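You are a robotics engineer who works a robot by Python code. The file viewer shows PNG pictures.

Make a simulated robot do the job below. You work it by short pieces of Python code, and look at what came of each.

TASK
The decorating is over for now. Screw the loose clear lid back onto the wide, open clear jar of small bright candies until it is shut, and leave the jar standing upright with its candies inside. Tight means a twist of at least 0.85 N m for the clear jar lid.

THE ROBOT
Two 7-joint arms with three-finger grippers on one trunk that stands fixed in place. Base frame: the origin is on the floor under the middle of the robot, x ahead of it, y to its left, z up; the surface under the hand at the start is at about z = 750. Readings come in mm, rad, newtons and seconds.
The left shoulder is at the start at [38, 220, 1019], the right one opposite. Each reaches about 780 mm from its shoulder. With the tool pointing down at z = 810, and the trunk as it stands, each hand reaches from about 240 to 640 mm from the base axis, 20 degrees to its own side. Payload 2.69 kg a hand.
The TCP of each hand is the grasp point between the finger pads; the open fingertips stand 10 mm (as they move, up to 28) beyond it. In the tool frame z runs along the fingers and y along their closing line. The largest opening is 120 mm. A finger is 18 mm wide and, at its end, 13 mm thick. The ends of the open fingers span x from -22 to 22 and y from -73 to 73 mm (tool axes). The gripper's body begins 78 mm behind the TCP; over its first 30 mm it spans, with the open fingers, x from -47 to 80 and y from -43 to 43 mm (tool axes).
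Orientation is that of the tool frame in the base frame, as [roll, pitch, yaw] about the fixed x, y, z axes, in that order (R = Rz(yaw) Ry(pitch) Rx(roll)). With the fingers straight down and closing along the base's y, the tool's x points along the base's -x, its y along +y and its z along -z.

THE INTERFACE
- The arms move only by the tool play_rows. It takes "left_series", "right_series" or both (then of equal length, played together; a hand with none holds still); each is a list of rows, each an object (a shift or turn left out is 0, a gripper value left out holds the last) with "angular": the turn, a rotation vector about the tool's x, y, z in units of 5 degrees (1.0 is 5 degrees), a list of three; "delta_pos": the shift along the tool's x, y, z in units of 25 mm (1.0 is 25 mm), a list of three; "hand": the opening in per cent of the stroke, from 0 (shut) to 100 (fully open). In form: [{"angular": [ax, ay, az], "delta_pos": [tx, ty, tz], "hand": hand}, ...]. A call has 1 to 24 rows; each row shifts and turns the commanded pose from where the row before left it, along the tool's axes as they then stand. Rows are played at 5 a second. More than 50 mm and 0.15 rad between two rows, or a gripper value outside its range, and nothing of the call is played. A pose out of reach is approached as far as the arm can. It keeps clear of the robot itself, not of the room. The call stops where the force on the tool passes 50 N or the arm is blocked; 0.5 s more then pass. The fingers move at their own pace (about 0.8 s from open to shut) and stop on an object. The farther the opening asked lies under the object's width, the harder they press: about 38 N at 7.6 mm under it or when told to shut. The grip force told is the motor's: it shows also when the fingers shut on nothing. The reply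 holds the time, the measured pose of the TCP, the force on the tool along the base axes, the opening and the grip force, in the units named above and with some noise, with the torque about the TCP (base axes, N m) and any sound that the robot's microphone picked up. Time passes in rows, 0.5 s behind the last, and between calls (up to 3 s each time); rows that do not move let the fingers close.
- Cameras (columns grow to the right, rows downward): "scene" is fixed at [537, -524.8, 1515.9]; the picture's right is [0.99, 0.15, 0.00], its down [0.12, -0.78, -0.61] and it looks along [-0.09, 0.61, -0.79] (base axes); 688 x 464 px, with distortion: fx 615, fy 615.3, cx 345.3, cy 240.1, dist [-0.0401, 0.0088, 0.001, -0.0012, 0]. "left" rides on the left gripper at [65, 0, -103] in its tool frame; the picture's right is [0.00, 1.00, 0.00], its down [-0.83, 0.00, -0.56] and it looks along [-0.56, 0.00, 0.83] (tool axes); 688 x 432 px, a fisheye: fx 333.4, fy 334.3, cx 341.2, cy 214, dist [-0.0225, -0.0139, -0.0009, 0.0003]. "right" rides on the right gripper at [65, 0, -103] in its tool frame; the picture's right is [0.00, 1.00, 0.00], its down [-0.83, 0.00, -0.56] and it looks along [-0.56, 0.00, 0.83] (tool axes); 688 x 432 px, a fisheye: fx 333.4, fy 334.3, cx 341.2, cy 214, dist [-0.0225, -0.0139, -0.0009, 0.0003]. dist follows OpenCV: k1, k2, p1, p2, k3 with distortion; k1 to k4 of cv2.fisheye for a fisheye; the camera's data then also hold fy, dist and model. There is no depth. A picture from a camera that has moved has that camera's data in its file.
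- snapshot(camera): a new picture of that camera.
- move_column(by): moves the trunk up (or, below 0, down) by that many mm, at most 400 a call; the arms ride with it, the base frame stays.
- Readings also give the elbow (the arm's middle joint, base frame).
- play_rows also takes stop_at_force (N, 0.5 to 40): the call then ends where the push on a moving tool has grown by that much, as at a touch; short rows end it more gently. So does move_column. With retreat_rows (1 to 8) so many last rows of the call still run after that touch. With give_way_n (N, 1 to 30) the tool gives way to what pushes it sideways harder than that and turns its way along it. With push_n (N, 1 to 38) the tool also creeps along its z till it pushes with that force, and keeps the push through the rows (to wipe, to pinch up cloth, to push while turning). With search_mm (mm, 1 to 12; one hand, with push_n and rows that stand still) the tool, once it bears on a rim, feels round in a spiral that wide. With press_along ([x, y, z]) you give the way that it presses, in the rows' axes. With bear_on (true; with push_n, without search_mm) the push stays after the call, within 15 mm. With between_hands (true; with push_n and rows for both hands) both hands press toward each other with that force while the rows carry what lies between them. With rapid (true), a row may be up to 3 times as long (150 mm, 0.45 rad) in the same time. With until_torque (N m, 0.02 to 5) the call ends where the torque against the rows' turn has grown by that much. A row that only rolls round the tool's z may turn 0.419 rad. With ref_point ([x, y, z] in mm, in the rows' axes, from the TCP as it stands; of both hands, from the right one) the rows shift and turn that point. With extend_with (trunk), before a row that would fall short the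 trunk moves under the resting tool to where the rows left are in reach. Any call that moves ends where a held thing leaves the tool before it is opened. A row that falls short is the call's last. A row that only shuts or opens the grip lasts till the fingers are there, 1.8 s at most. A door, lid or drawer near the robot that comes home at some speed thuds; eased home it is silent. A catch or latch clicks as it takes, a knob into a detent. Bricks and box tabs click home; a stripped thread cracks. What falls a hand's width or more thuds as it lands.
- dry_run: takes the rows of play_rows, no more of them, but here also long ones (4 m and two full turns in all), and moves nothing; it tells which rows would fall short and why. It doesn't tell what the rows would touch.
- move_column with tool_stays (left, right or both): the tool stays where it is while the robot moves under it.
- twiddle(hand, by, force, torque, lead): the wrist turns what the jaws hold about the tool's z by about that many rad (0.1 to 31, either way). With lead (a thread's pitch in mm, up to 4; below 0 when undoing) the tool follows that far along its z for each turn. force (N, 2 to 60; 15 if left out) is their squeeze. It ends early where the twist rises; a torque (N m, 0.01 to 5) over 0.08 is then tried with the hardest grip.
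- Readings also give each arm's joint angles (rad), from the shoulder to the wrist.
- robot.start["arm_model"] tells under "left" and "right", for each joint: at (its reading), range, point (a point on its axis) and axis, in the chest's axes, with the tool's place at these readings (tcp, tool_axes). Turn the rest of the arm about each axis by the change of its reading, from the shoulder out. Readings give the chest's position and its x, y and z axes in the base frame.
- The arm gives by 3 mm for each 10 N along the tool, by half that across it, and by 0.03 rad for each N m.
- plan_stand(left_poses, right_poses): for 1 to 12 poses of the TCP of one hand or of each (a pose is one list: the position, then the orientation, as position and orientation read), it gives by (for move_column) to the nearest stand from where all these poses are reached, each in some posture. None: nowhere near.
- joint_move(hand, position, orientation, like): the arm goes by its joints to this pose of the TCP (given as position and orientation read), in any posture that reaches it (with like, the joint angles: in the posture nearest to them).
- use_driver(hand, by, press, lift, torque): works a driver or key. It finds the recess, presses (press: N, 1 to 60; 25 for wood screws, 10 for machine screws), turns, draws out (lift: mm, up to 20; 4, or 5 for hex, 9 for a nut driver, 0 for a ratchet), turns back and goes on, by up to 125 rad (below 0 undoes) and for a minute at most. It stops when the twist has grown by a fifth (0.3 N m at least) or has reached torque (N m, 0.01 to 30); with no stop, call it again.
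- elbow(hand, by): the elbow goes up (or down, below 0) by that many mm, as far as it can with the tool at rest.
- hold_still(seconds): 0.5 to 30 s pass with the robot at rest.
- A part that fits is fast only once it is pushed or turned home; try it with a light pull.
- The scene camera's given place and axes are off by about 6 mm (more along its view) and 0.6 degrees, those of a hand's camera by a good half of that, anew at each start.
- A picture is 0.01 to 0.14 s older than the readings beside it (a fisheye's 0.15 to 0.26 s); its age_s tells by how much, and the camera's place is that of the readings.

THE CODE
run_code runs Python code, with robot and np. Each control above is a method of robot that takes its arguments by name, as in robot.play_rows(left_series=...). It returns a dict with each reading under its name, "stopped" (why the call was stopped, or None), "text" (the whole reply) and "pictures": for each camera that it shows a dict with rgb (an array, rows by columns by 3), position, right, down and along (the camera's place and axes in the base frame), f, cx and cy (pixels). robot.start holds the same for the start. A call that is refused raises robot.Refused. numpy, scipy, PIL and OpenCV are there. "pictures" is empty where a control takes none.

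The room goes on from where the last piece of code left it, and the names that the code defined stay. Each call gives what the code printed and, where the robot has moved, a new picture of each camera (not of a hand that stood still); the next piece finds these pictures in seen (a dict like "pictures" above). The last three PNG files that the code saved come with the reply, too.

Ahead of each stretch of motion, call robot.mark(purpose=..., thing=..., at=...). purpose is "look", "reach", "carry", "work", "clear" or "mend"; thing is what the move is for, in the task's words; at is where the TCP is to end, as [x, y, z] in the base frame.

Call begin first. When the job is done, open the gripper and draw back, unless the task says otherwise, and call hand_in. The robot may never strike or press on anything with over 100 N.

Request:
begin()

```text
The code runs in /workdir/runs/start0.
time_s: 0.0
left_position: [342.2, 43.4, 1058.8]
left_orientation: [3.142, 0.0, 3.14]
left_contact_force: [0.5, -0.3, -0.1]
left_torque: [-0.01, 0.02, -0.02]
left_gripper_width: 119.9
left_finger_force: 0.0
left_joint angles: [2.656, 0.332, 1.543, 1.569, 2.269, 1.77, -1.841]
left_elbow: [246.8, 286.9, 1207.6]
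right_position: [337.4, -224.8, 1080.0]
right_orientation: [-3.141, -0.001, -3.141]
right_contact_force: [0.1, -0.8, 1.1]
right_torque: [-0.02, 0.0, -0.03]
right_gripper_width: 119.9
right_finger_force: 0.0
right_joint angles: [2.96, 0.784, 1.178, 1.705, -0.824, -1.855, 0.885]
right_elbow: [160.8, -406.7, 1210.4]
trunk travel left (down, up): [-385.0, 52.0]
chest position: [18.8, -0.6, 1026.6]
chest axes: [[0.938, 0.0002, -0.3467], [-0.0002, 1.0, 0.0], [0.3467, 0.0001, 0.938]]
at 0 s; pictures: scene, right, left
```

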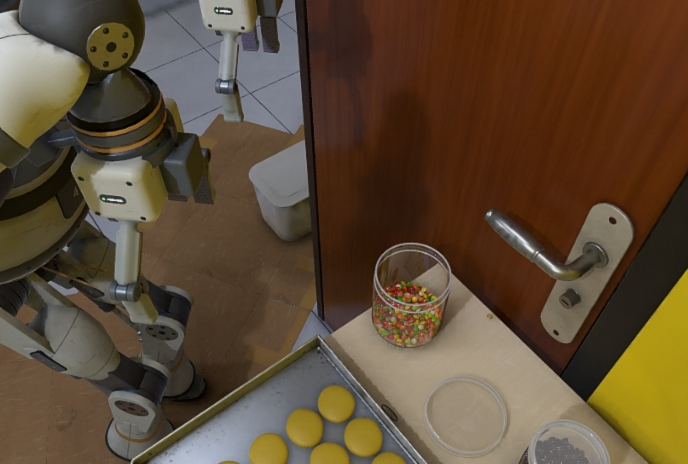

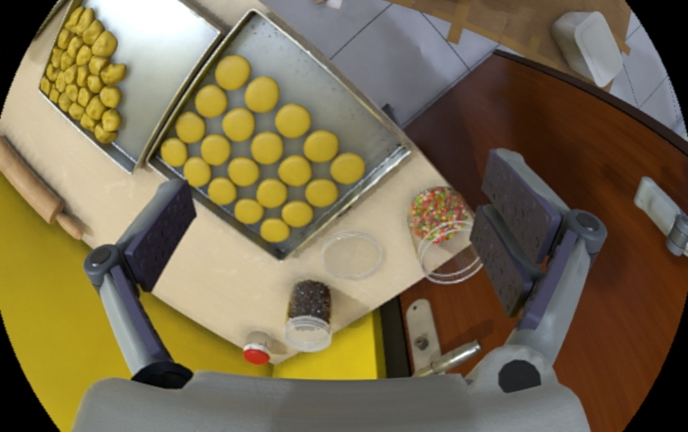

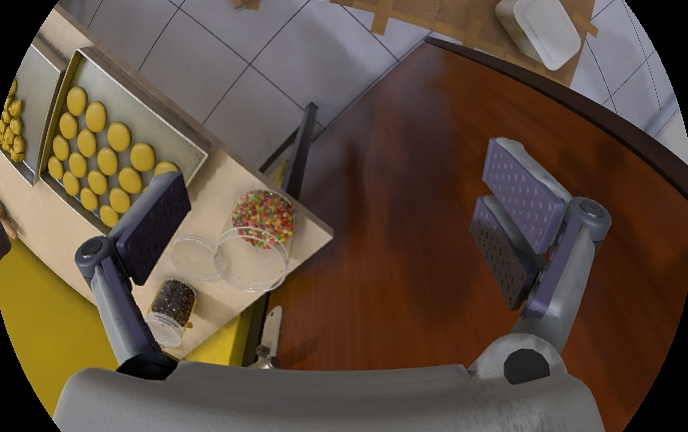

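```python
import cv2, json
from PIL import Image
from scipy.spatial.transform import Rotation as Rot
S=robot.start
print(S.keys())
for k,v in S['pictures'].items():
    print(k,{a:b for a,b in v.items() if a!='rgb'})
print(json.dumps(S['arm_model'],default=str))
P0=S['pictures']
def crop(p,x0,y0,x1,y1,s,name,grid=True):
    im=p['rgb'][y0:y1,x0:x1]
    im=cv2.resize(im,None,fx=s,fy=s,interpolation=cv2.INTER_CUBIC)
    im=np.ascontiguousarray(im)
    if grid:
        for x in range((x0+9)//10*10,x1,10):
            X=int((x-x0+.5)*s); cv2.line(im,(X,0),(X,6),(0,255,255),1)
            if x%20==0: cv2.putText(im,str(x),(X-12,18),cv2.FONT_HERSHEY_SIMPLEX,0.4,(0,255,255),1)
        for y in range((y0+9)//10*10,y1,10):
            Y=int((y-y0+.5)*s); cv2.line(im,(0,Y),(6,Y),(0,255,255),1)
            if y%20==0: cv2.putText(im,str(y),(8,Y+4),cv2.FONT_HERSHEY_SIMPLEX,0.4,(0,255,255),1)
    Image.fromarray(im).save(name); return im
crop(P0['scene'],350,225,620,464,4,'a.png')
crop(P0['right'],280,170,510,360,5,'b.png')
crop(P0['left'],130,170,350,360,5,'c.png')
```

```text
dict_keys(['stopped', 'text', 'time_s', 'left_position', 'left_orientation', 'left_contact_force', 'left_torque', 'left_gripper_width', 'left_finger_force', 'left_joint angles', 'left_elbow', 'right_position', 'right_orientation', 'right_contact_force', 'right_torque', 'right_gripper_width', 'right_finger_force', 'right_joint angles', 'right_elbow', 'trunk travel left (down, up)', 'chest position', 'chest axes', 'pictures', 'arm_model'])
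scene {'position': array([ 537. , -524.8, 1515.9]), 'right': array([0.9891, 0.1474, 0.    ]), 'down': array([ 0.1164, -0.7808, -0.6138]), 'along': array([-0.0905,  0.6071, -0.7895]), 'f': 615.0, 'cx': 345.3, 'cy': 240.1, 'fy': 615.3, 'dist': array([-0.0401,  0.0088,  0.001 , -0.0012,  0.    ]), 'model': 'radial', 'age_s': 0.078}
right {'position': array([ 274.7, -225. , 1185.2]), 'right': array([-4.e-03,  1.e+00, -8.e-04]), 'down': array([0.8312, 0.0037, 0.5561]), 'along': array([ 0.556 ,  0.0015, -0.8312]), 'f': 333.4, 'cx': 341.2, 'cy': 214.0, 'fy': 334.3, 'dist': array([-0.0225, -0.0139, -0.0009,  0.0003]), 'model': 'fisheye', 'age_s': 0.21}
left {'position': array([ 275.5,   44.3, 1162.3]), 'right': array([3.9e-03, 1.0e+00, 7.0e-04]), 'down': array([ 0.8313, -0.0036,  0.5559]), 'along': array([ 0.5559, -0.0015, -0.8313]), 'f': 333.4, 'cx': 341.2, 'cy': 214.0, 'fy': 334.3, 'dist': array([-0.0225, -0.0139, -0.0009,  0.0003]), 'model': 'fisheye', 'age_s': 0.211}
{"left": {"at": [2.65569, 0.33179, 1.54217, 1.56888, 2.26963, 1.76941, -1.84202], "range": [[-1.15192, 2.96706], [-0.40143, 2.56563], [-2.56563, 2.56563], [0.03491, 2.51327], [-2.86234, 2.86234], [-2.00713, 2.00713], [-3.00197, 3.00197]], "point": [[20.0, 154.2, 0.0], [20.0, 220.2, 0.0], [58.6, 248.7, 73.0], [153.6, 288.3, 251.2], [181.4, 216.3, 298.6], [214.0, 43.7, 349.1], [233.1, 43.7, 297.5]], "axis": [[0.0, -1.0, 0.0], [-0.8842, 0.0, 0.4671], [-0.4416, -0.3257, -0.836], [0.8795, 0.027, -0.4751], [-0.1782, 0.9444, -0.2762], [0.9036, 0.2682, 0.3341], [-0.3468, -0.0001, 0.938]], "slides": [false, false, false, false, false, false, false], "tcp": [290.4, 43.7, 142.4], "tool_axes": [[-0.938, -0.0003, -0.3468], [-0.0003, 1.0, -0.0001], [0.3468, 0.0001, -0.938]]}, "right": {"at": [2.96008, 0.78453, 1.17722, 1.70536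, -0.8238, -1.85494, 0.88436], "range": [[-1.15192, 2.96706], [-0.40143, 2.56563], [-2.56563, 2.56563], [0.03491, 2.51327], [-2.86234, 2.86234], [-2.00713, 2.00713], [-3.00197, 3.00197]], "point": [[20.0, -154.2, 0.0], [20.0, -220.2, 0.0], [31.2, -281.9, 60.8], [71.2, -407.4, 218.9], [117.4, -360.9, 281.4], [203.9, -225.2, 368.0], [223.0, -225.2, 316.4]], "axis": [[0.0, -1.0, 0.0], [0.9836, 0.0, -0.1806], [0.1278, -0.7065, 0.6961], [-0.8595, 0.2714, 0.4332], [0.4734, 0.7425, 0.474], [0.7255, -0.6338, 0.2682], [0.3467, 0.0, -0.938]], "slides": [false, false, false, false, false, false, false], "tcp": [280.4, -225.2, 161.3], "tool_axes": [[-0.938, -0.0001, -0.3467], [-0.0001, 1.0, 0.0], [0.3467, 0.0, -0.938]]}}
at 0 s; pictures: a.png, b.png, c.png
```

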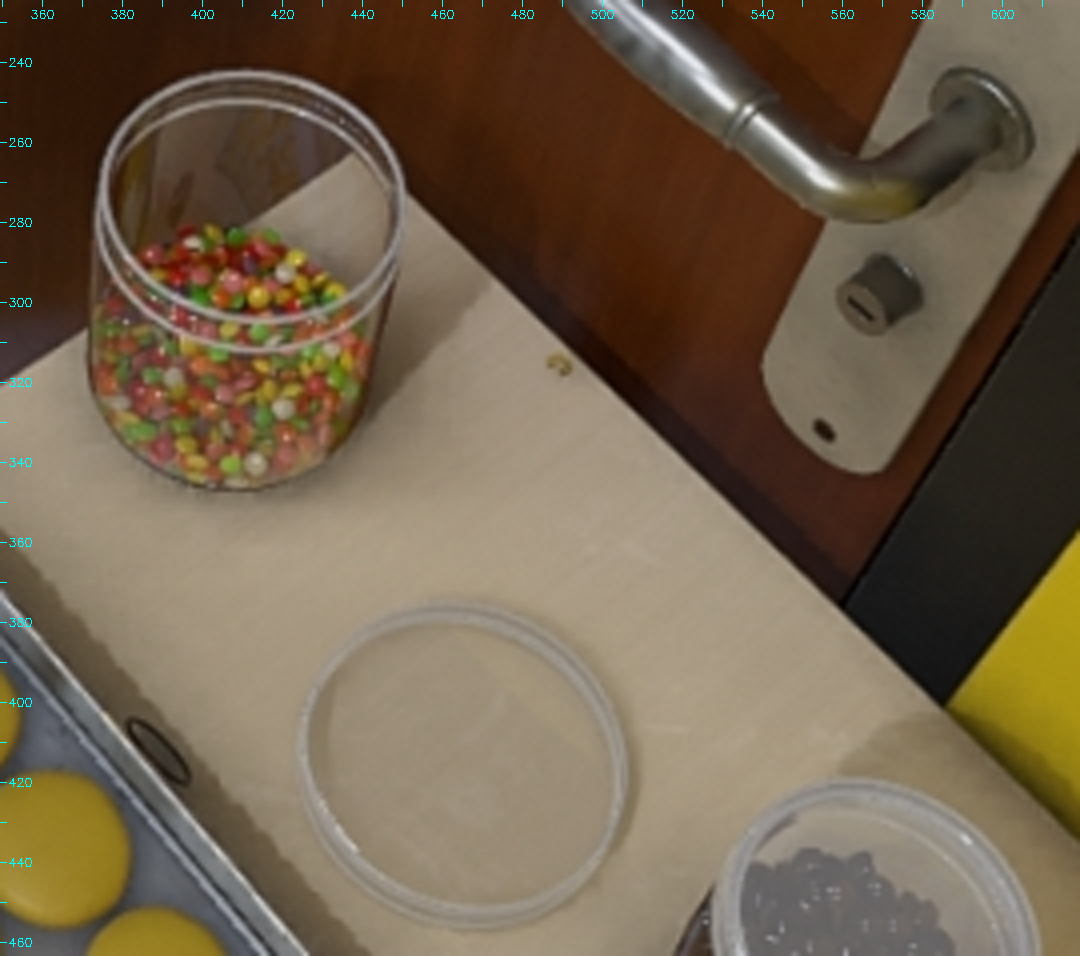

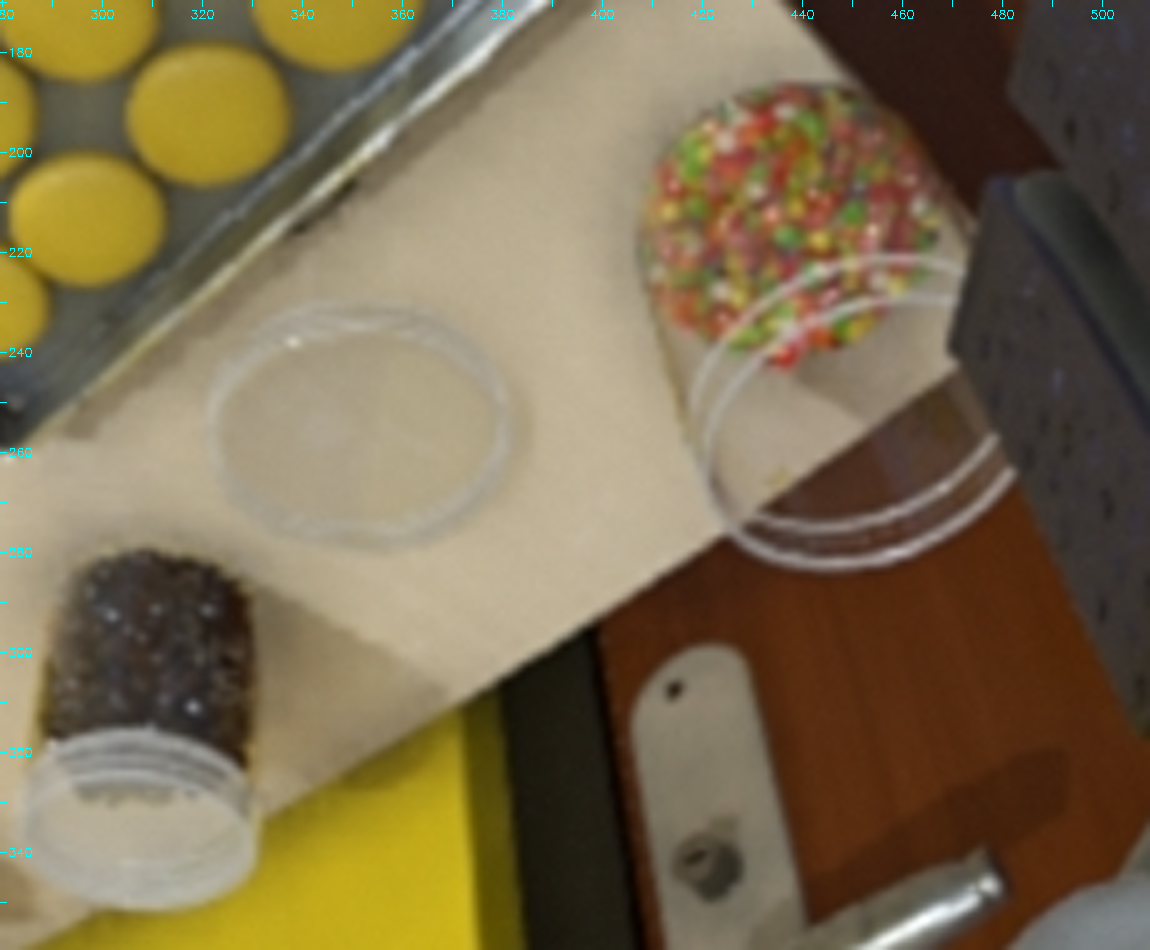

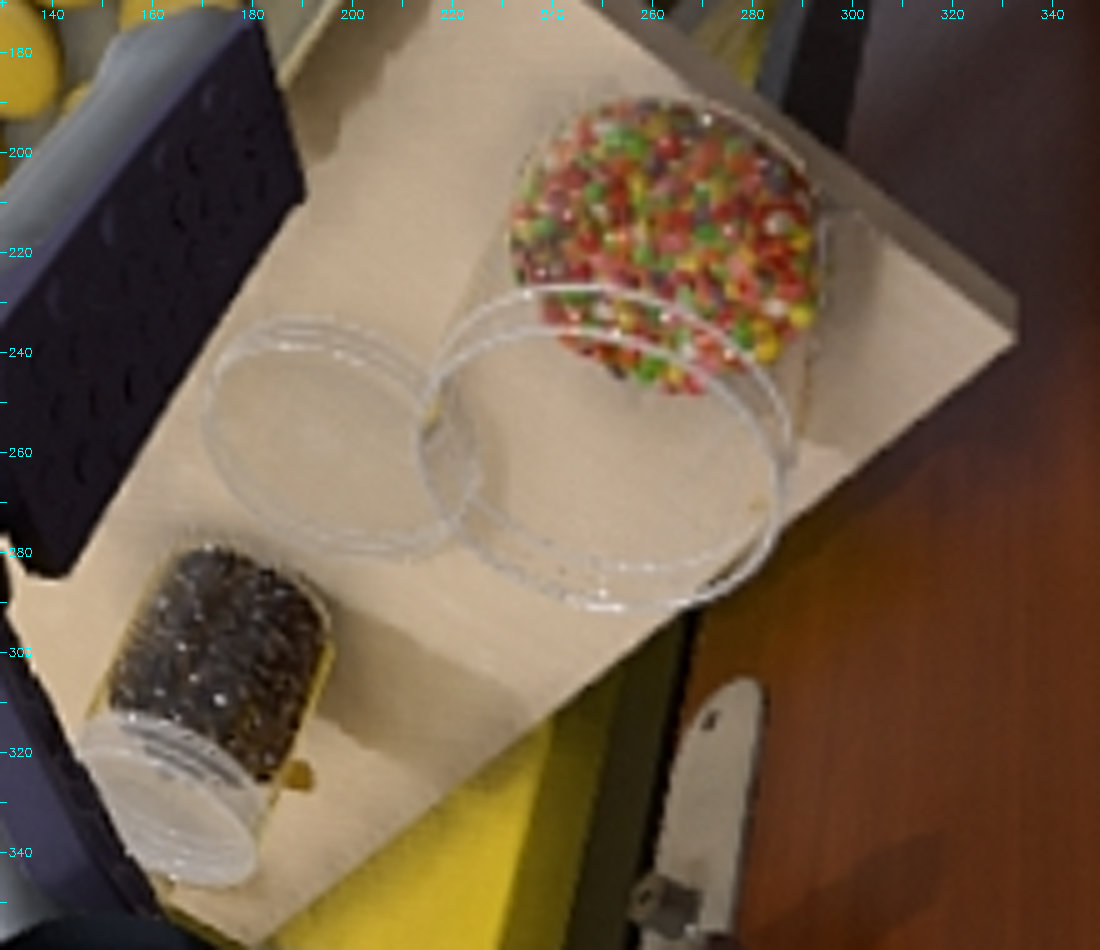

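```python
from scipy.optimize import least_squares
def Rc(p): return np.array([p['right'],p['down'],p['along']])
def proj(p,X):
    X=np.atleast_2d(np.array(X,float)); c=(X-p['position'])@Rc(p).T
    d=p['dist']
    if p['model']=='fisheye':
        r=np.hypot(c[:,0],c[:,1]); th=np.arctan2(r,c[:,2])
        td=th*(1+d[0]*th**2+d[1]*th**4+d[2]*th**6+d[3]*th**8)
        x=c[:,0]/np.maximum(r,1e-9)*td; y=c[:,1]/np.maximum(r,1e-9)*td
    else:
        a=c[:,0]/c[:,2]; b=c[:,1]/c[:,2]; r2=a*a+b*b
        k=1+d[0]*r2+d[1]*r2**2+d[4]*r2**3
        x=a*k+2*d[2]*a*b+d[3]*(r2+2*a*a); y=b*k+d[2]*(r2+2*b*b)+2*d[3]*a*b
    return np.c_[p['f']*x+p['cx'],p['fy']*y+p['cy']]
def ray(p,uv):
    uv=np.array(uv,float).reshape(-1,1,2)
    K=np.array([[p['f'],0,p['cx']],[0,p['fy'],p['cy']],[0,0,1.]])
    if p['model']=='fisheye': n=cv2.fisheye.undistortPoints(uv,K,np.array(p['dist']))
    else: n=cv2.undistortPoints(uv,K,np.array(p['dist']))
    n=n.reshape(-1,2); v=np.c_[n,np.ones(len(n))]@Rc(p)
    return v/np.linalg.norm(v,axis=1)[:,None]
def onz(p,uv,z):
    v=ray(p,uv); t=(z-p['position'][2])/v[:,2]
    return p['position']+v*t[:,None]
def tri(obs):
    A=np.zeros((3,3));b=np.zeros(3)
    for p,uv in obs:
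        v=ray(p,uv)[0]; M=np.eye(3)-np.outer(v,v); A+=M; b+=M@p['position']
    X=np.linalg.solve(A,b)
    return X.round(1),[ (proj(p,X)[0]-uv).round(1) for p,uv in obs]
np.set_printoptions(suppress=True,precision=3,linewidth=160)
sc,rc,lc=P0['scene'],P0['right'],P0['left']
def A(x,y): return (350+x/4-.5,225+y/4-.5)
def B(x,y): return (280+x/5-.5,170+y/5-.5)
def C(x,y): return (130+x/5-.5,170+y/5-.5)
print('crumb',tri([(sc,A(560,365)),(rc,B(778,478)),(lc,C(757,503))]))
print('screw',tri([(sc,A(824,431)),(rc,B(674,689)),(lc,C(711,720))]))
print('corner',tri([(sc,A(364,152)),(lc,C(1018,340))]))
print('lid c',tri([(sc,A(463,765)),(rc,B(360,425)),(lc,C(340,438))]))
print('rim c',tri([(sc,A(252,197)),(lc,C(600,468))]))
print('dark jar top',tri([(rc,B(140,840)),(lc,C(170,815))]))
print('handle tip',tri([(sc,(489,214)),(rc,B(995,872))]))
print('tray corner',tri([(sc,(319,338)),(rc,(411,151)),(lc,(209,155))]))
```

```text
crumb (array([668.1, -55.1, 758.6]), [array([-4.2,  4.2]), array([ 0.5, -0.4]), array([2.5, 4.3])])
screw (array([755. , -82.6, 782.2]), [array([-2.9,  4.3]), array([ 1.3, -0.3]), array([1.3, 2.9])])
corner (array([596.3,  33.8, 755.4]), [array([-2.5,  2.3]), array([2. , 2.7])])
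lid c (array([ 640.6, -205.4,  758.5]), [array([-3. ,  2.6]), array([ 0.7, -0.6]), array([1.3, 2.8])])
rim c (array([552.8, -68.7, 863.6]), [array([-2.8,  2.2]), array([2.1, 2.9])])
dark jar top (array([ 739.4, -280.1,  857.7]), [array([-0.1, -1.7]), array([0. , 1.5])])
handle tip (array([636. , -37.3, 958.1]), [array([-0.6,  3.6]), array([2.5, 1.5])])
tray corner (array([ 441.6, -130.7,  779.5]), [array([-0.6,  0.9]), array([ 0.9, -2.2]), array([0.1, 2.8])])
at 0 s; pictures: none, as the robot has not moved
```

```python
def snap(cam,n=6):
    ps=[robot.snapshot(camera=cam)['pictures'][cam] for i in range(n)]
    p=dict(ps[-1]); p['rgb']=np.mean([q['rgb'].astype(float) for q in ps],0).round().astype(np.uint8)
    for k in ['position','right','down','along']:
        p[k]=np.mean([q[k] for q in ps],0)
    p['sd']=np.std([q['position'] for q in ps],0)
    return p
r=robot.snapshot(camera='scene'); print(r['text'])
sc=snap('scene');rc=snap('right');lc=snap('left')
for p in (sc,rc,lc): print(p['position'],p['sd'],p['right'],p['down'],p['along'])
r=robot.snapshot(camera='scene'); print(r['text'])
crop(sc,0,0,688,464,2,'a.png',False);crop(rc,0,0,688,432,2,'b.png',False);crop(lc,0,0,688,432,2,'c.png',False);
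```

```text
taken
[ 537.  -524.8 1515.9] [0. 0. 0.] [0.989 0.147 0.   ] [ 0.116 -0.781 -0.614] [-0.091  0.607 -0.789]
[ 274.7 -225.  1185.2] [0. 0. 0.] [-0.004  1.    -0.001] [0.831 0.004 0.556] [ 0.556  0.001 -0.831]
[ 275.5   44.3 1162.3] [0. 0. 0.] [0.004 1.    0.001] [ 0.831 -0.004  0.556] [ 0.556 -0.001 -0.831]
taken
at 0 s; pictures: a.png, b.png, c.png
```

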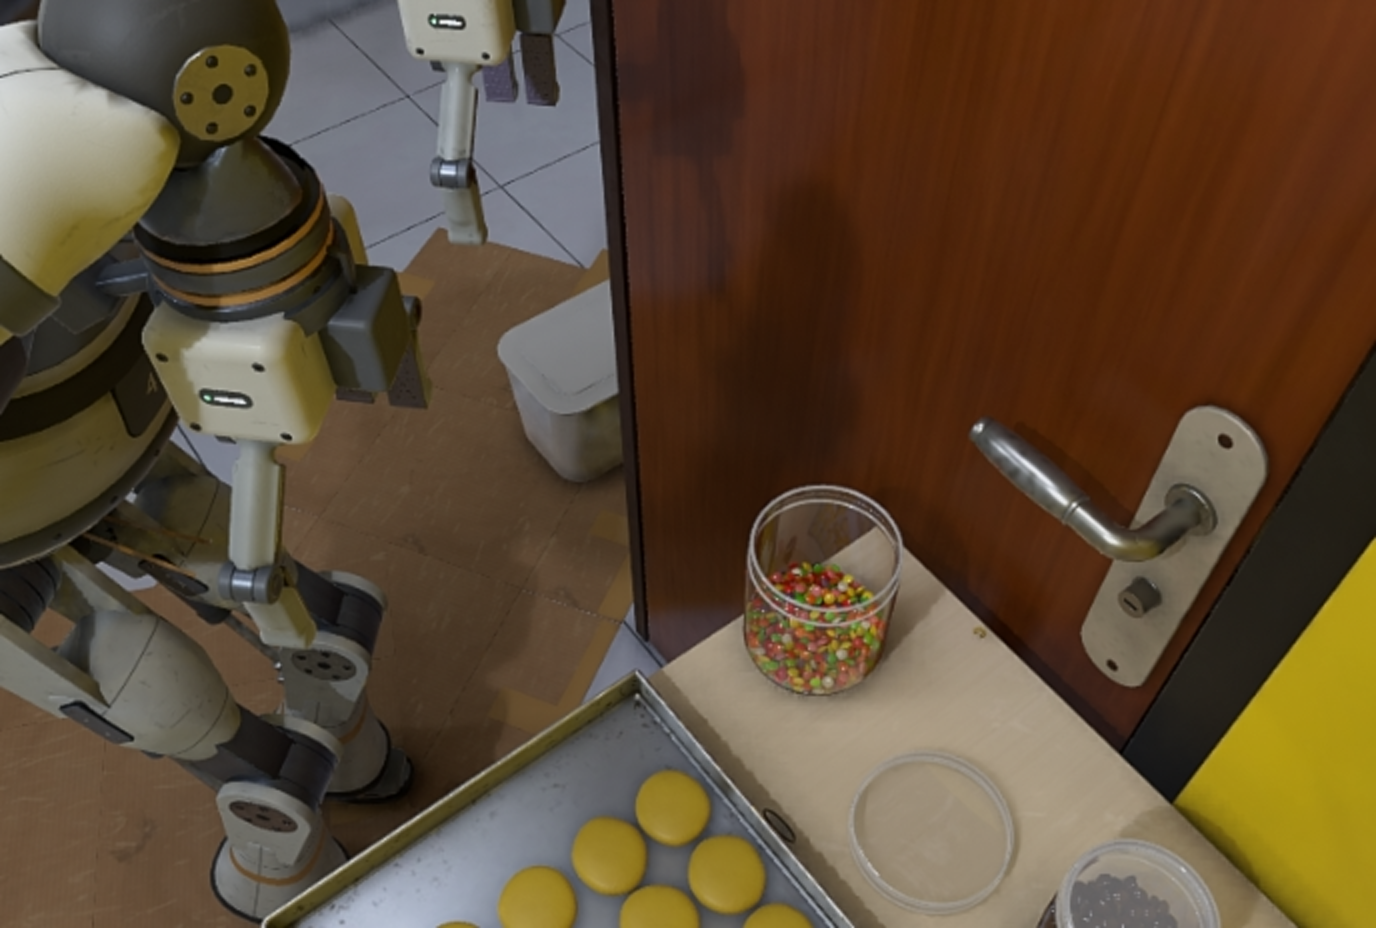

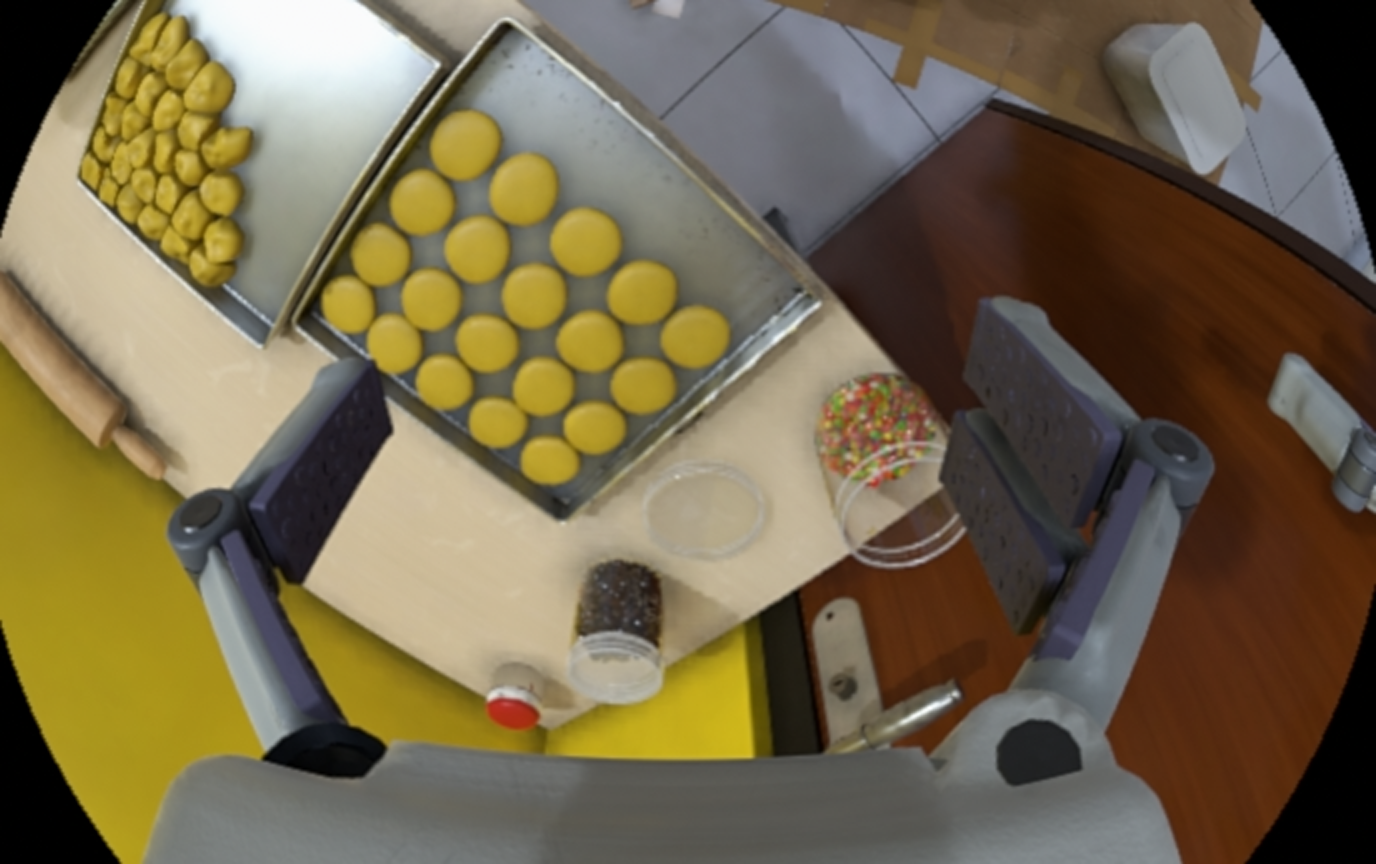

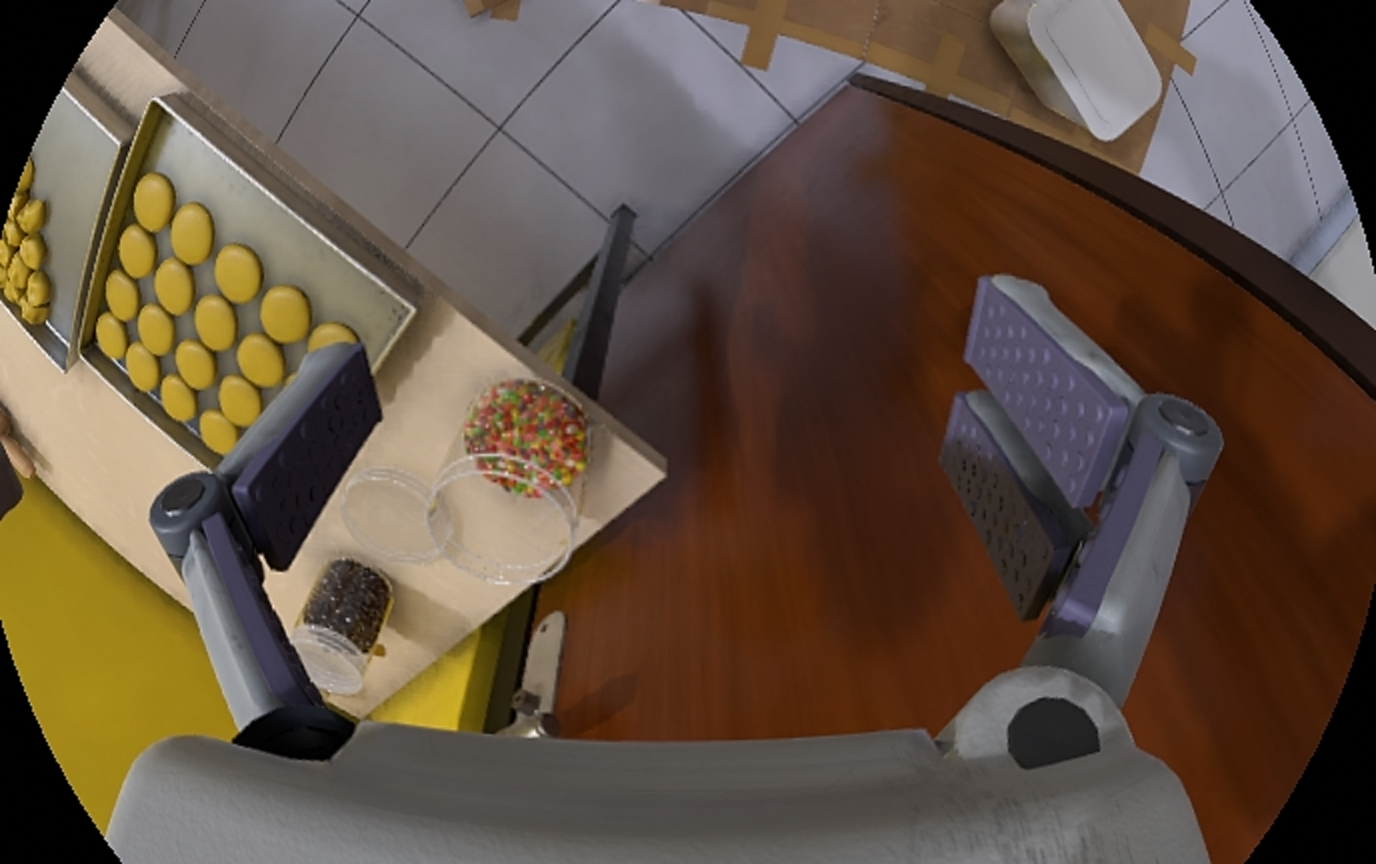

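```python
def eul(o): return Rot.from_euler('xyz',o).as_matrix()
V={}  # views
def addview(name,cam,p,pos=None,ori=None):
    V[name]=dict(cam=cam,p=p,pos=None if pos is None else np.array(pos,float),R=None if ori is None else eul(ori))
addview('s0','scene',sc);addview('r0','right',rc,S['right_position'],S['right_orientation']);addview('l0','left',lc,S['left_position'],S['left_orientation'])
def corr(p,c):
    q=dict(p); R=Rc(p)
    q['position']=p['position']+c[:3]@R
    R2=Rot.from_rotvec(c[3:]).as_matrix()@R
    q['right'],q['down'],q['along']=R2
    return q
def D(x,y): return (x/2-.5,y/2-.5)
PT={
'crumb':{'s0':A(560,365),'r0':B(778,478),'l0':C(757,503)},
'screw':{'s0':A(824,431),'r0':B(674,689),'l0':C(711,720)},
'corner':{'s0':A(364,152),'l0':C(1018,340)},
'trayc':{'s0':D(638,673),'r0':D(821,302),'l0':D(417,309)},
'c1':{'s0':D(672,807),'r0':D(695,337)},
'c2':{'s0':D(609,855),'r0':D(642,292),'l0':D(286,314)},
'c3':{'s0':D(537,905),'r0':D(586,241),'l0':D(238,273)},
'd1':{'s0':D(726,874),'r0':D(643,386)},
'c5':{'r0':D(466,144),'l0':D(153,202)},
'd3':{'r0':D(533,296),'l0':D(215,322)},
'e2':{'r0':D(543,386),'l0':D(240,401)},
'f3':{'r0':D(444,382),'l0':D(178,397)},
'f5':{'r0':D(348,304),'l0':D(111,336)},
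'tape1':{'r0':D(916,88),'l0':D(767,70)},
'tape2':{'r0':D(1257,112),'l0':D(1192,75)},
'doorb':{'s0':D(648,641),'r0':D(987,107),'l0':D(849,83)},
'htip':{'s0':D(978,428),'r0':B(995,872)},
}
ZP={'tape1':(1,2),'tape2':(1,2)}
CI={'rim':dict(x=[553,-69,864,46],obs={}),'ring':dict(x=[553,-69,850,46],obs={}),'lidT':dict(x=[640,-205,765,50],obs={}),'lidB':dict(x=[640,-205,753,50],obs={})}
CI['rim']['obs']={'s0':[A(*q) for q in [(245,74),(170,91),(120,135),(101,195),(125,257),(180,302),(260,320),(340,302),(385,260),(402,198),(380,135),(320,90)]],
 'r0':[B(*q) for q in [(900,298),(820,316),(750,364),(707,450),(735,527),(830,566),(930,545),(1000,487)]],
 'l0':[C(*q) for q in [(560,329),(480,353),(420,440),(460,535),(540,590),(620,607),(720,585),(780,500),(745,412),(660,352)]]}
CI['ring']['obs']={'s0':[A(*q) for q in [(240,102),(170,119),(320,117),(260,350),(180,333),(120,285),(340,329),(380,288)]],
 'r0':[B(*q) for q in [(890,259),(810,276),(735,327),(695,410),(820,529),(920,506),(990,443)]],
 'l0':[C(*q) for q in [(570,287),(490,309),(670,311),(750,370),(788,450),(640,568),(550,552),(720,549)]]}
CAM={'scene':np.zeros(6),'left':np.zeros(6),'right':np.zeros(6)}
TH=np.linspace(0,2*np.pi,181)
def circ(c): return np.c_[c[0]+c[3]*np.cos(TH),c[1]+c[3]*np.sin(TH),np.full(len(TH),c[2])]
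def cres(p,c,uv):
    uv=np.array(uv); X=onz(p,uv,c[2]); a=np.arctan2(X[:,1]-c[1],X[:,0]-c[0])
    f=lambda a: proj(p,np.c_[c[0]+c[3]*np.cos(a),c[1]+c[3]*np.sin(a),np.full(len(a),c[2])])
    u=f(a); t=f(a+1e-3)-u; t/=np.linalg.norm(t,axis=1)[:,None]
    return (uv-u)[:,0]*t[:,1]-(uv-u)[:,1]*t[:,0]
VC={}
def BA(extra=None,verbose=True):
    cams=list(CAM); pts=list(PT); cis=[k for k in CI if CI[k]['obs']]; vs=[v for v in V if V[v]['cam']!='scene']
    x0=np.concatenate([CAM[c] for c in cams]+[tri([(V[v]['p'],uv) for v,uv in PT[k].items()])[0] for k in pts]+[np.array(CI[k]['x'],float) for k in cis]+[np.zeros(6) for v in vs])
    def un(x):
        i=0;cc={};pp={};ci={};vc={}
        for c in cams: cc[c]=x[i:i+6];i+=6
        for k in pts: pp[k]=x[i:i+3];i+=3
        for k in cis: ci[k]=x[i:i+4];i+=4
        for v in vs: vc[v]=x[i:i+6];i+=6
        return cc,pp,ci,vc
    def res(x,lab=None):
        cc,pp,ci,vc=un(x); r=[]
        Q={v:corr(V[v]['p'],cc[V[v]['cam']]+vc.get(v,0)) for v in V}
        for c in cams:
            s=1 if c=='scene' else .6
            r+=list(cc[c]/(s*np.array([4,4,6,.009,.009,.009])))
        for v in vs: r+=list(vc[v]/np.array([.3,.3,.3,.001,.001,.001]))
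        for k in pts:
            for v,uv in PT[k].items():
                e=proj(Q[v],pp[k])[0]-uv; r+=list(e/.7)
                if lab is not None and np.abs(e).max()>1.2: lab.append((k,v,e.round(1)))
            if k in ZP: r.append((pp[k][2]-ZP[k][0])/ZP[k][1])
        for k in cis:
            for v,uv in CI[k]['obs'].items():
                e=cres(Q[v],ci[k],uv); r+=list(e/.7*min(1,np.sqrt(12/len(e))))
                if lab is not None: lab.append((k,v,'rms',np.sqrt(np.mean(e**2)).round(2)))
        if extra: r+=list(extra(cc,pp,ci,Q))
        return np.array(r)
    o=least_squares(res,x0,x_scale='jac',loss='soft_l1',f_scale=2)
    cc,pp,ci,vc=un(o.x); sd=un(np.sqrt(np.diag(np.linalg.pinv(o.jac.T@o.jac))))
    CAM.update(cc); VC.update(vc)
    for k in cis: CI[k]['x']=ci[k]
    lab=[];res(o.x,lab)
    if verbose:
        for c in cams: print(c,cc[c][:3],np.degrees(cc[c][3:]),sd[0][c][:3])
        for k in pts: print(k,pp[k].round(1),sd[1][k].round(1))
        for k in cis: print(k,ci[k].round(1),sd[2][k].round(1))
        for l in lab: print(l)
    return pp
def Q(v): return corr(V[v]['p'],CAM[V[v]['cam']]+VC.get(v,0))
PP=BA()
crop(sc,415,365,520,464,10,'a.png');crop(rc,312,220,392,290,12,'b.png');crop(lc,160,222,240,292,12,'c.png');
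```

```text
scene [2.419 3.133 5.079] [ 0.335  0.105 -0.572] [2.994 3.079 4.569]
left [ 0.295  1.206 -1.534] [ 0.215 -0.148  0.146] [2.136 1.92  2.63 ]
right [-0.043 -1.235 -2.051] [-0.138  0.11  -0.035] [1.927 1.851 2.56 ]
crumb [672.2 -55.9 752.4] [4.1 3.  4.6]
screw [758.2 -84.4 777.7] [4.4 2.9 4.3]
corner [600.8  32.1 748.1] [3.6 2.9 4.6]
trayc [ 441.7 -132.8  776.5] [2.7 2.3 3.9]
c1 [ 477.3 -217.1  761.9] [2.9 2.5 4.4]
c2 [ 443.3 -253.4  761.1] [2.8 2.5 4. ]
c3 [ 405.5 -290.3  761.6] [2.7 2.6 4. ]
d1 [ 517.1 -255.2  761.7] [3.1 2.6 4.4]
c5 [ 333.2 -366.3  764.2] [2.8 3.3 4.9]
d3 [ 444.6 -330.4  760.8] [3.1 3.1 4.9]
e2 [ 518.1 -330.4  760.6] [3.6 3.2 5. ]
f3 [ 512.3 -408.9  761.7] [3.8 4.  5.5]
f5 [ 442.5 -476.3  764.3] [3.5 4.8 5.9]
tape1 [332.1 187.2   1. ] [5.1 5.  2. ]
tape2 [ 171.2 1109.4    1. ] [6.8 9.7 2. ]
doorb [345.5 328.   11. ] [ 5.   8.7 18.1]
htip [637.1 -39.1 953.1] [3.4 2.6 3.2]
rim [557.  -72.4 862.8  47.7] [3.  2.3 3.3 0.4]
ring [556.8 -73.1 847.4  48.2] [3.  2.3 3.4 0.4]
('crumb', 's0', array([-1.2,  0.5]))
('crumb', 'l0', array([1.8, 1.1]))
('rim', 's0', 'rms', np.float64(0.27))
('rim', 'r0', 'rms', np.float64(0.44))
('rim', 'l0', 'rms', np.float64(0.49))
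('ring', 's0', 'rms', np.float64(0.4))
('ring', 'r0', 'rms', np.float64(0.32))
('ring', 'l0', 'rms', np.float64(0.37))
at 0 s; pictures: a.png, b.png, c.png
```

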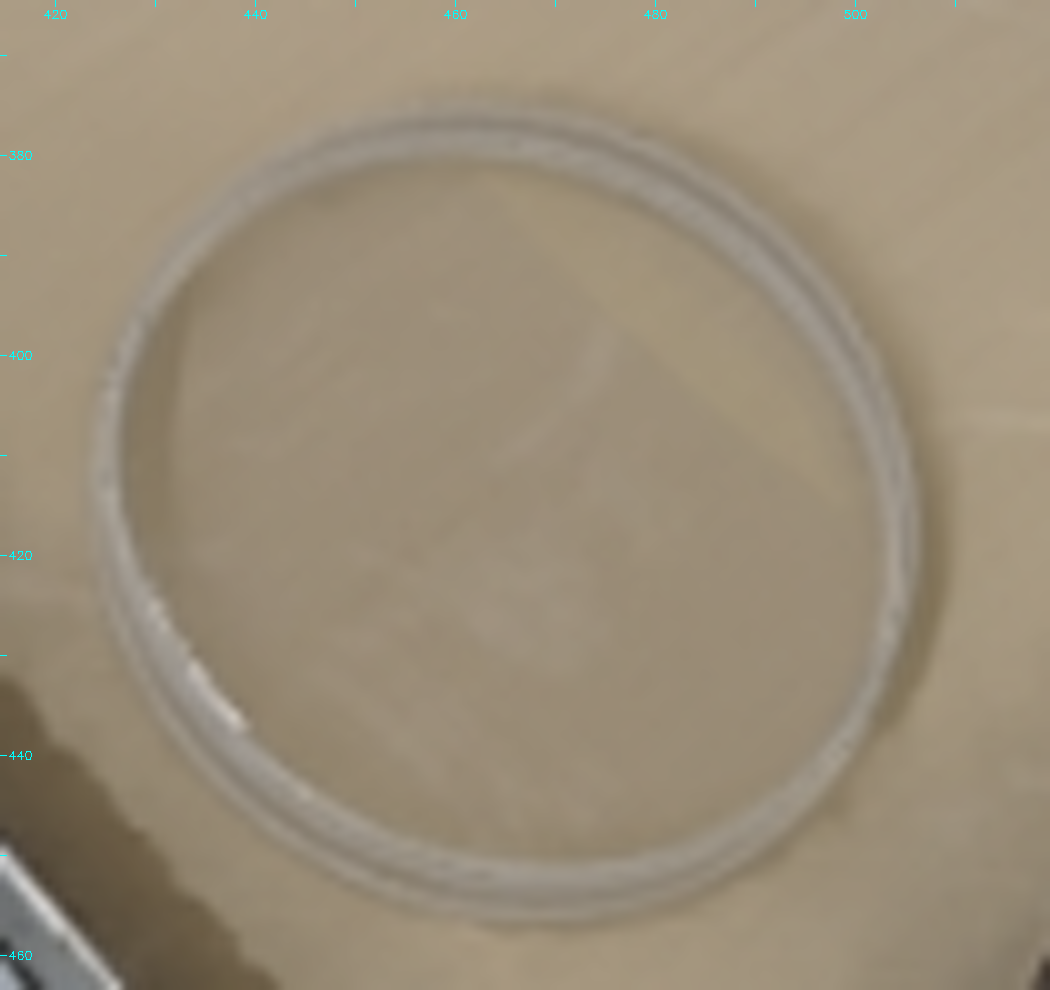

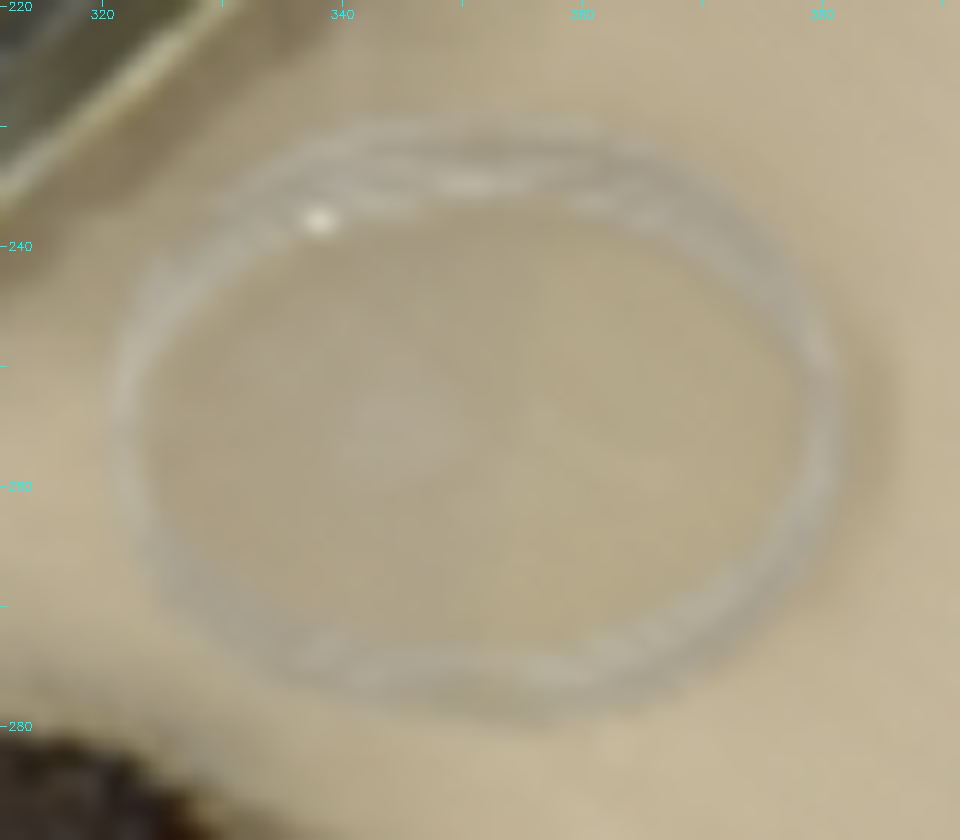

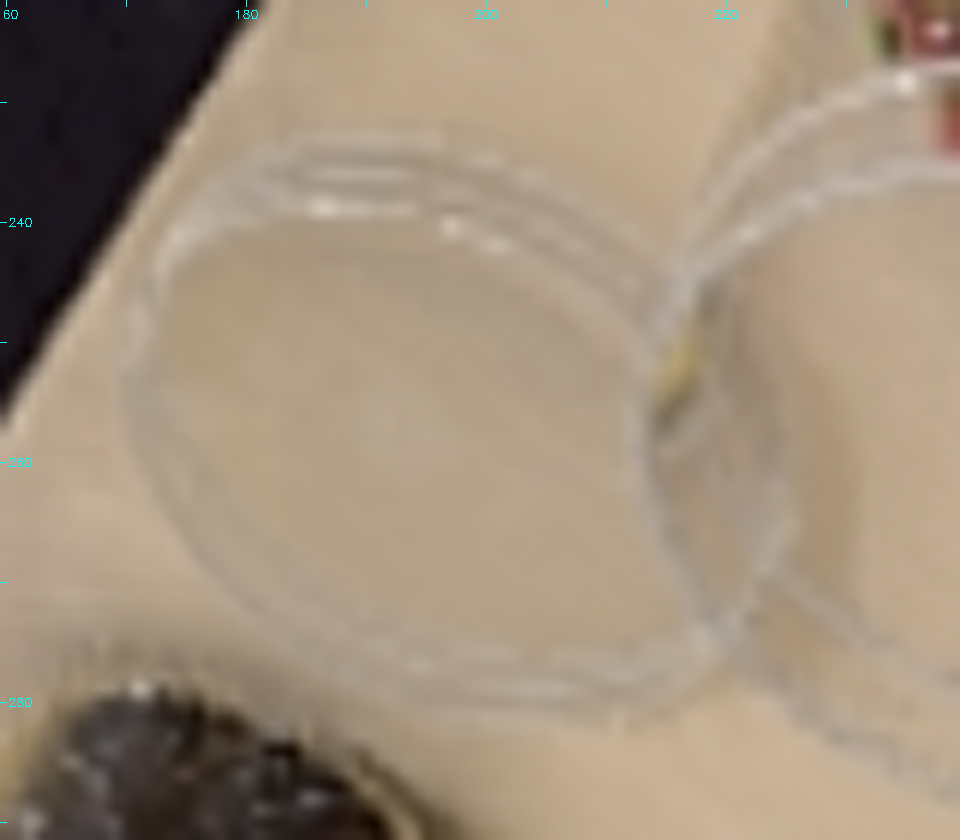

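```python
def U(x0,y0,s): return lambda x,y:(x0+x/s-.5,y0+y/s-.5)
a_=U(415,365,10);b_=U(312,220,12);c_=U(160,222,12)
CI['lidT']['obs']={'s0':[a_(*q) for q in [(250,170),(350,118),(470,98),(600,118),(720,180),(820,280),(890,400),(920,530)]],
 'r0':[b_(*q) for q in [(150,590),(280,685),(420,713),(560,718),(700,675),(800,585)]],
 'l0':[c_(*q) for q in [(135,460),(200,575),(320,670),(470,713),(620,722)]]}
CI['lidB']['obs']={'s0':[a_(*q) for q in [(97,580),(150,725),(250,835),(380,900),(530,925),(670,905),(780,845)]],
 'r0':[b_(*q) for q in [(220,195),(350,130),(480,115),(620,135),(740,200),(820,310)]],
 'l0':[c_(*q) for q in [(260,152),(380,130),(520,158),(640,225)]]}
def ex(cc,pp,ci,Q):
    T,Bo=ci['lidT'],ci['lidB']; r,g=ci['rim'],ci['ring']
    return [(T[0]-Bo[0])/.1,(T[1]-Bo[1])/.1,(T[3]-Bo[3])/.5,(r[0]-g[0])/.1,(r[1]-g[1])/.1,(Bo[2]-pp['corner'][2])/1]
PP=BA(ex)
s,r_,l_=Q('s0'),Q('r0'),Q('l0')
print('table front',onz(s,[D(660,668),D(740,622),D(880,527)],750), onz(l_,[D(667,476),D(420,285)],750))
print('table side',onz(s,[D(1000,640),D(1290,920)],750))
print('tray edge',onz(s,[D(638,673),D(850,926)],777),onz(r_,[D(821,302),D(563,521)],777))
print('door bottom',onz(l_,[D(849,83),D(652,258)],8),onz(r_,[D(987,107),D(806,257)],8))
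print('dark jar',tri([(r_,B(140,840)),(l_,C(170,815))]), onz(s,[D(1140,842),D(1058,900),D(1218,920)],856))
print('handle collar',tri([(s,D(1075,510)),(r_,D(868,738))]))
print('lock',tri([(s,D(1133,602)),(r_,B(697,860))]))
print('plate bottom',tri([(s,D(1118,684)),(r_,B(710,645)),(l_,C(740,678))]))
print('jar base',onz(s,[A(235,490),A(150,467),A(330,457)],752))
```

```text
scene [2.481 3.566 5.559] [ 0.277  0.144 -0.343] [3.003 3.078 4.611]
left [ 0.16   1.574 -1.391] [ 0.206 -0.189  0.076] [2.132 1.946 2.633]
right [ 0.152 -1.526 -2.6  ] [-0.094  0.078 -0.052] [1.931 1.877 2.578]
crumb [671.5 -55.4 753.6] [4.1 2.9 4.7]
screw [757.4 -83.8 779. ] [4.4 2.8 4.3]
corner [599.6  32.  750.9] [3.6 2.9 4.2]
trayc [ 441.7 -132.3  776.6] [2.7 2.3 3.9]
c1 [ 477.5 -216.5  761.7] [2.9 2.5 4.4]
c2 [ 443.5 -252.9  760.7] [2.8 2.5 4. ]
c3 [ 405.8 -290.   761. ] [2.7 2.6 4. ]
d1 [ 517.4 -254.6  761.6] [3.1 2.6 4.4]
c5 [ 333.2 -366.1  763.6] [2.8 3.3 4.9]
d3 [ 444.7 -330.1  760.4] [3.1 3.1 4.9]
e2 [ 518.3 -330.1  760.3] [3.6 3.2 5. ]
f3 [ 512.6 -408.8  761. ] [3.8 3.9 5.5]
f5 [ 442.8 -476.6  763.2] [3.5 4.8 5.9]
tape1 [332.4 188.5   1. ] [5.1 4.9 2. ]
tape2 [ 171.7 1112.     0.9] [6.8 9.5 2. ]
doorb [345.6 328.9  12.1] [ 5.   8.7 18.1]
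htip [636.2 -39.  954.2] [3.4 2.6 3.2]
rim [556.5 -72.3 863.6  47.6] [3.  2.2 3.3 0.4]
ring [556.5 -72.3 847.9  48.2] [3.  2.2 3.4 0.4]
lidT [ 641.6 -207.9  766.7   51.4] [3.6 2.6 4.1 0.6]
lidB [ 641.6 -208.   751.4   51.3] [3.6 2.6 4.1 0.6]
('crumb', 's0', array([-1.3,  0.7]))
('crumb', 'l0', array([1.8, 1.3]))
('rim', 's0', 'rms', np.float64(0.28))
('rim', 'r0', 'rms', np.float64(0.47))
('rim', 'l0', 'rms', np.float64(0.53))
('ring', 's0', 'rms', np.float64(0.45))
('ring', 'r0', 'rms', np.float64(0.32))
('ring', 'l0', 'rms', np.float64(0.44))
('lidT', 's0', 'rms', np.float64(0.37))
('lidT', 'r0', 'rms', np.float64(0.63))
('lidT', 'l0', 'rms', np.float64(0.46))
('lidB', 's0', 'rms', np.float64(0.43))
('lidB', 'r0', 'rms', np.float64(0.27))
('lidB', 'l0', 'rms', np.float64(0.26))
table front [[ 452.706 -111.893  750.   ]
 [ 503.479  -67.069  750.   ]
 [ 598.448   30.605  750.   ]] [[ 599.892   32.44   750.   ]
 [ 433.848 -138.539  750.   ]]
table side [[ 688.134  -56.044  750.   ]
 [ 865.69  -231.755  750.   ]]
tray edge [[ 441.769 -132.374  777.   ]
 [ 594.329 -280.891  777.   ]] [[ 442.323 -132.621  777.   ]
 [ 636.722 -324.497  777.   ]]
door bottom [[346.113 330.266   8.   ]
 [680.806  -9.796   8.   ]] [[346.262 331.533   8.   ]
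 [671.103   3.635   8.   ]]
dark jar (array([ 745.7, -281.7,  855. ]), [array([-0.,  0.]), array([ 0., -0.])]) [[ 743.486 -239.585  856.   ]
 [ 697.603 -278.152  856.   ]
 [ 781.848 -277.592  856.   ]]
handle collar (array([690.3, -92.3, 955. ]), [array([-0.1,  0.2]), array([0.1, 0.1])])
lock (array([746.5, -90.6, 867.1]), [array([-0.2,  0.6]), array([0.3, 0.2])])
plate bottom (array([768. , -73.1, 748. ]), [array([-1.8, -3.8]), array([-4.9,  0.6]), array([ 2.6, -0.2])])
jar base [[ 563.249 -118.494  752.   ]
 [ 533.454 -113.768  752.   ]
 [ 594.766 -101.211  752.   ]]
at 0 s; pictures: none, as the robot has not moved
```

```python
def Rdown(az):  # camera azimuth deg
    a=np.radians(az); x=np.array([np.cos(a),np.sin(a),0]); z=np.array([0,0,-1.]); return np.c_[x,np.cross(z,x),z]
def Rside(yaw,tilt=0,up=True):
    a=np.radians(yaw);t=np.radians(tilt)
    z=np.array([np.cos(a)*np.cos(t),np.sin(a)*np.cos(t),-np.sin(t)]); x=np.array([np.cos(a)*np.sin(t),np.sin(a)*np.sin(t),np.cos(t)])*(1 if up else -1)
    return np.c_[x,np.cross(z,x),z]
import warnings; warnings.filterwarnings('ignore')
def pose(p,R): return [float(v) for v in p]+[float(v) for v in Rot.from_matrix(R).as_euler('xyz')]
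RP=[pose([642,-208,765],Rdown(180)),pose([642,-208,890],Rdown(180)),pose([556,-72,900],Rdown(270)),pose([556,-72,862],Rdown(180)),pose([556,-72,862],Rdown(90))]
for p in RP: print(np.round(p,2),robot.plan_stand(right_poses=[p])['text'])
for up in (True,False):
  for yaw in (-45,-30):
    print(up,yaw,robot.plan_stand(left_poses=[pose([556,-72,795],Rside(yaw,0,up))])['text'],'|',robot.plan_stand(left_poses=[pose([556,-72,795],Rside(yaw,0,up))],right_poses=RP))
```

```text
[ 642.   -208.    765.      3.14    0.      3.14] by: None
[ 642.   -208.    890.      3.14    0.      3.14] by: None
[556.   -72.   900.     3.14   0.    -1.57] by: None
[556.   -72.   862.     3.14   0.     3.14] by: None
[556.   -72.   862.     3.14   0.     1.57] by: None
True -45 by: 0.0 | {'stopped': None, 'text': 'by: None', 'by': None, 'pictures': {}}
True -30 by: 0.0 | {'stopped': None, 'text': 'by: None', 'by': None, 'pictures': {}}
False -45 by: 0.0 | {'stopped': None, 'text': 'by: None', 'by': None, 'pictures': {}}
False -30 by: 0.0 | {'stopped': None, 'text': 'by: None', 'by': None, 'pictures': {}}
at 0 s; pictures: scene
```

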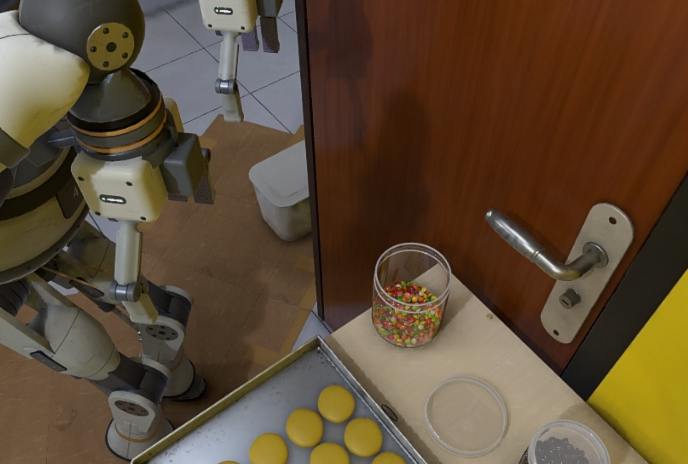

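```python
def rows_from(p0,R0,way):
    # way: list of (p,R,hand)
    out=[];p=np.array(p0,float);R=R0
    for q,Rq,h in way:
        d={'delta_pos':[float(v) for v in R.T@(np.array(q)-p)/25],'angular':[float(v) for v in np.degrees(Rot.from_matrix(R.T@Rq).as_rotvec())/5]}
        if h is not None: d['hand']=float(h)
        out.append(d);p=np.array(q,float);R=Rq
    return out
def lin(p0,R0,p1,R1,n,h=None):
    rv=Rot.from_matrix(R0.T@R1).as_rotvec();p0=np.array(p0,float);p1=np.array(p1,float)
    return [(p0+(p1-p0)*t,R0@Rot.from_rotvec(rv*t).as_matrix(),h) for t in np.arange(1,n+1)/n]
pr,Rr=np.array(S['right_position']),eul(S['right_orientation'])
pl,Rl=np.array(S['left_position']),eul(S['left_orientation'])
for tgt in ([642,-208,765],[556,-72,862],[556,-72,890],[500,-200,810]):
    d=robot.dry_run(right_series=rows_from(pr,Rr,lin(pr,Rr,tgt,Rdown(180),12)))
    print(tgt,d)
print(robot.plan_stand(right_poses=[pose([500,-200,810],Rdown(180))]))
print(robot.plan_stand(left_poses=[pose([556,-72,862],Rdown(180))]))
```

```text
[642, -208, 765] {'stopped': None, 'text': 'right hand would fall short: row 11, 12 (row 11: the arm is stretched; short by 22.0 mm and 0.0 rad; no clear posture reaches the last pose from here; it does with the tool turned by [0.0, -0.524, 0.0] rad about the base axes; with extend_with the robot looks for a place from which the rows are in reach)', 'right hand would fall short': 'row 11, 12 (row 11: the arm is stretched; short by 22.0 mm and 0.0 rad; no clear posture reaches the last pose from here; it does with the tool turned by [0.0, -0.524, 0.0] rad about the base axes; with extend_with the robot looks for a place from which the rows are in reach)', 'pictures': {}}
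[556, -72, 862] {'stopped': None, 'text': 'every row is in reach', 'every row is in reach': '', 'pictures': {}}
[556, -72, 890] {'stopped': None, 'text': 'every row is in reach', 'every row is in reach': '', 'pictures': {}}
[500, -200, 810] {'stopped': None, 'text': 'every row is in reach', 'every row is in reach': '', 'pictures': {}}
{'stopped': None, 'text': 'by: -100.0', 'by': -100.0, 'pictures': {}}
{'stopped': None, 'text': 'by: None', 'by': None, 'pictures': {}}
at 0 s; pictures: scene
```

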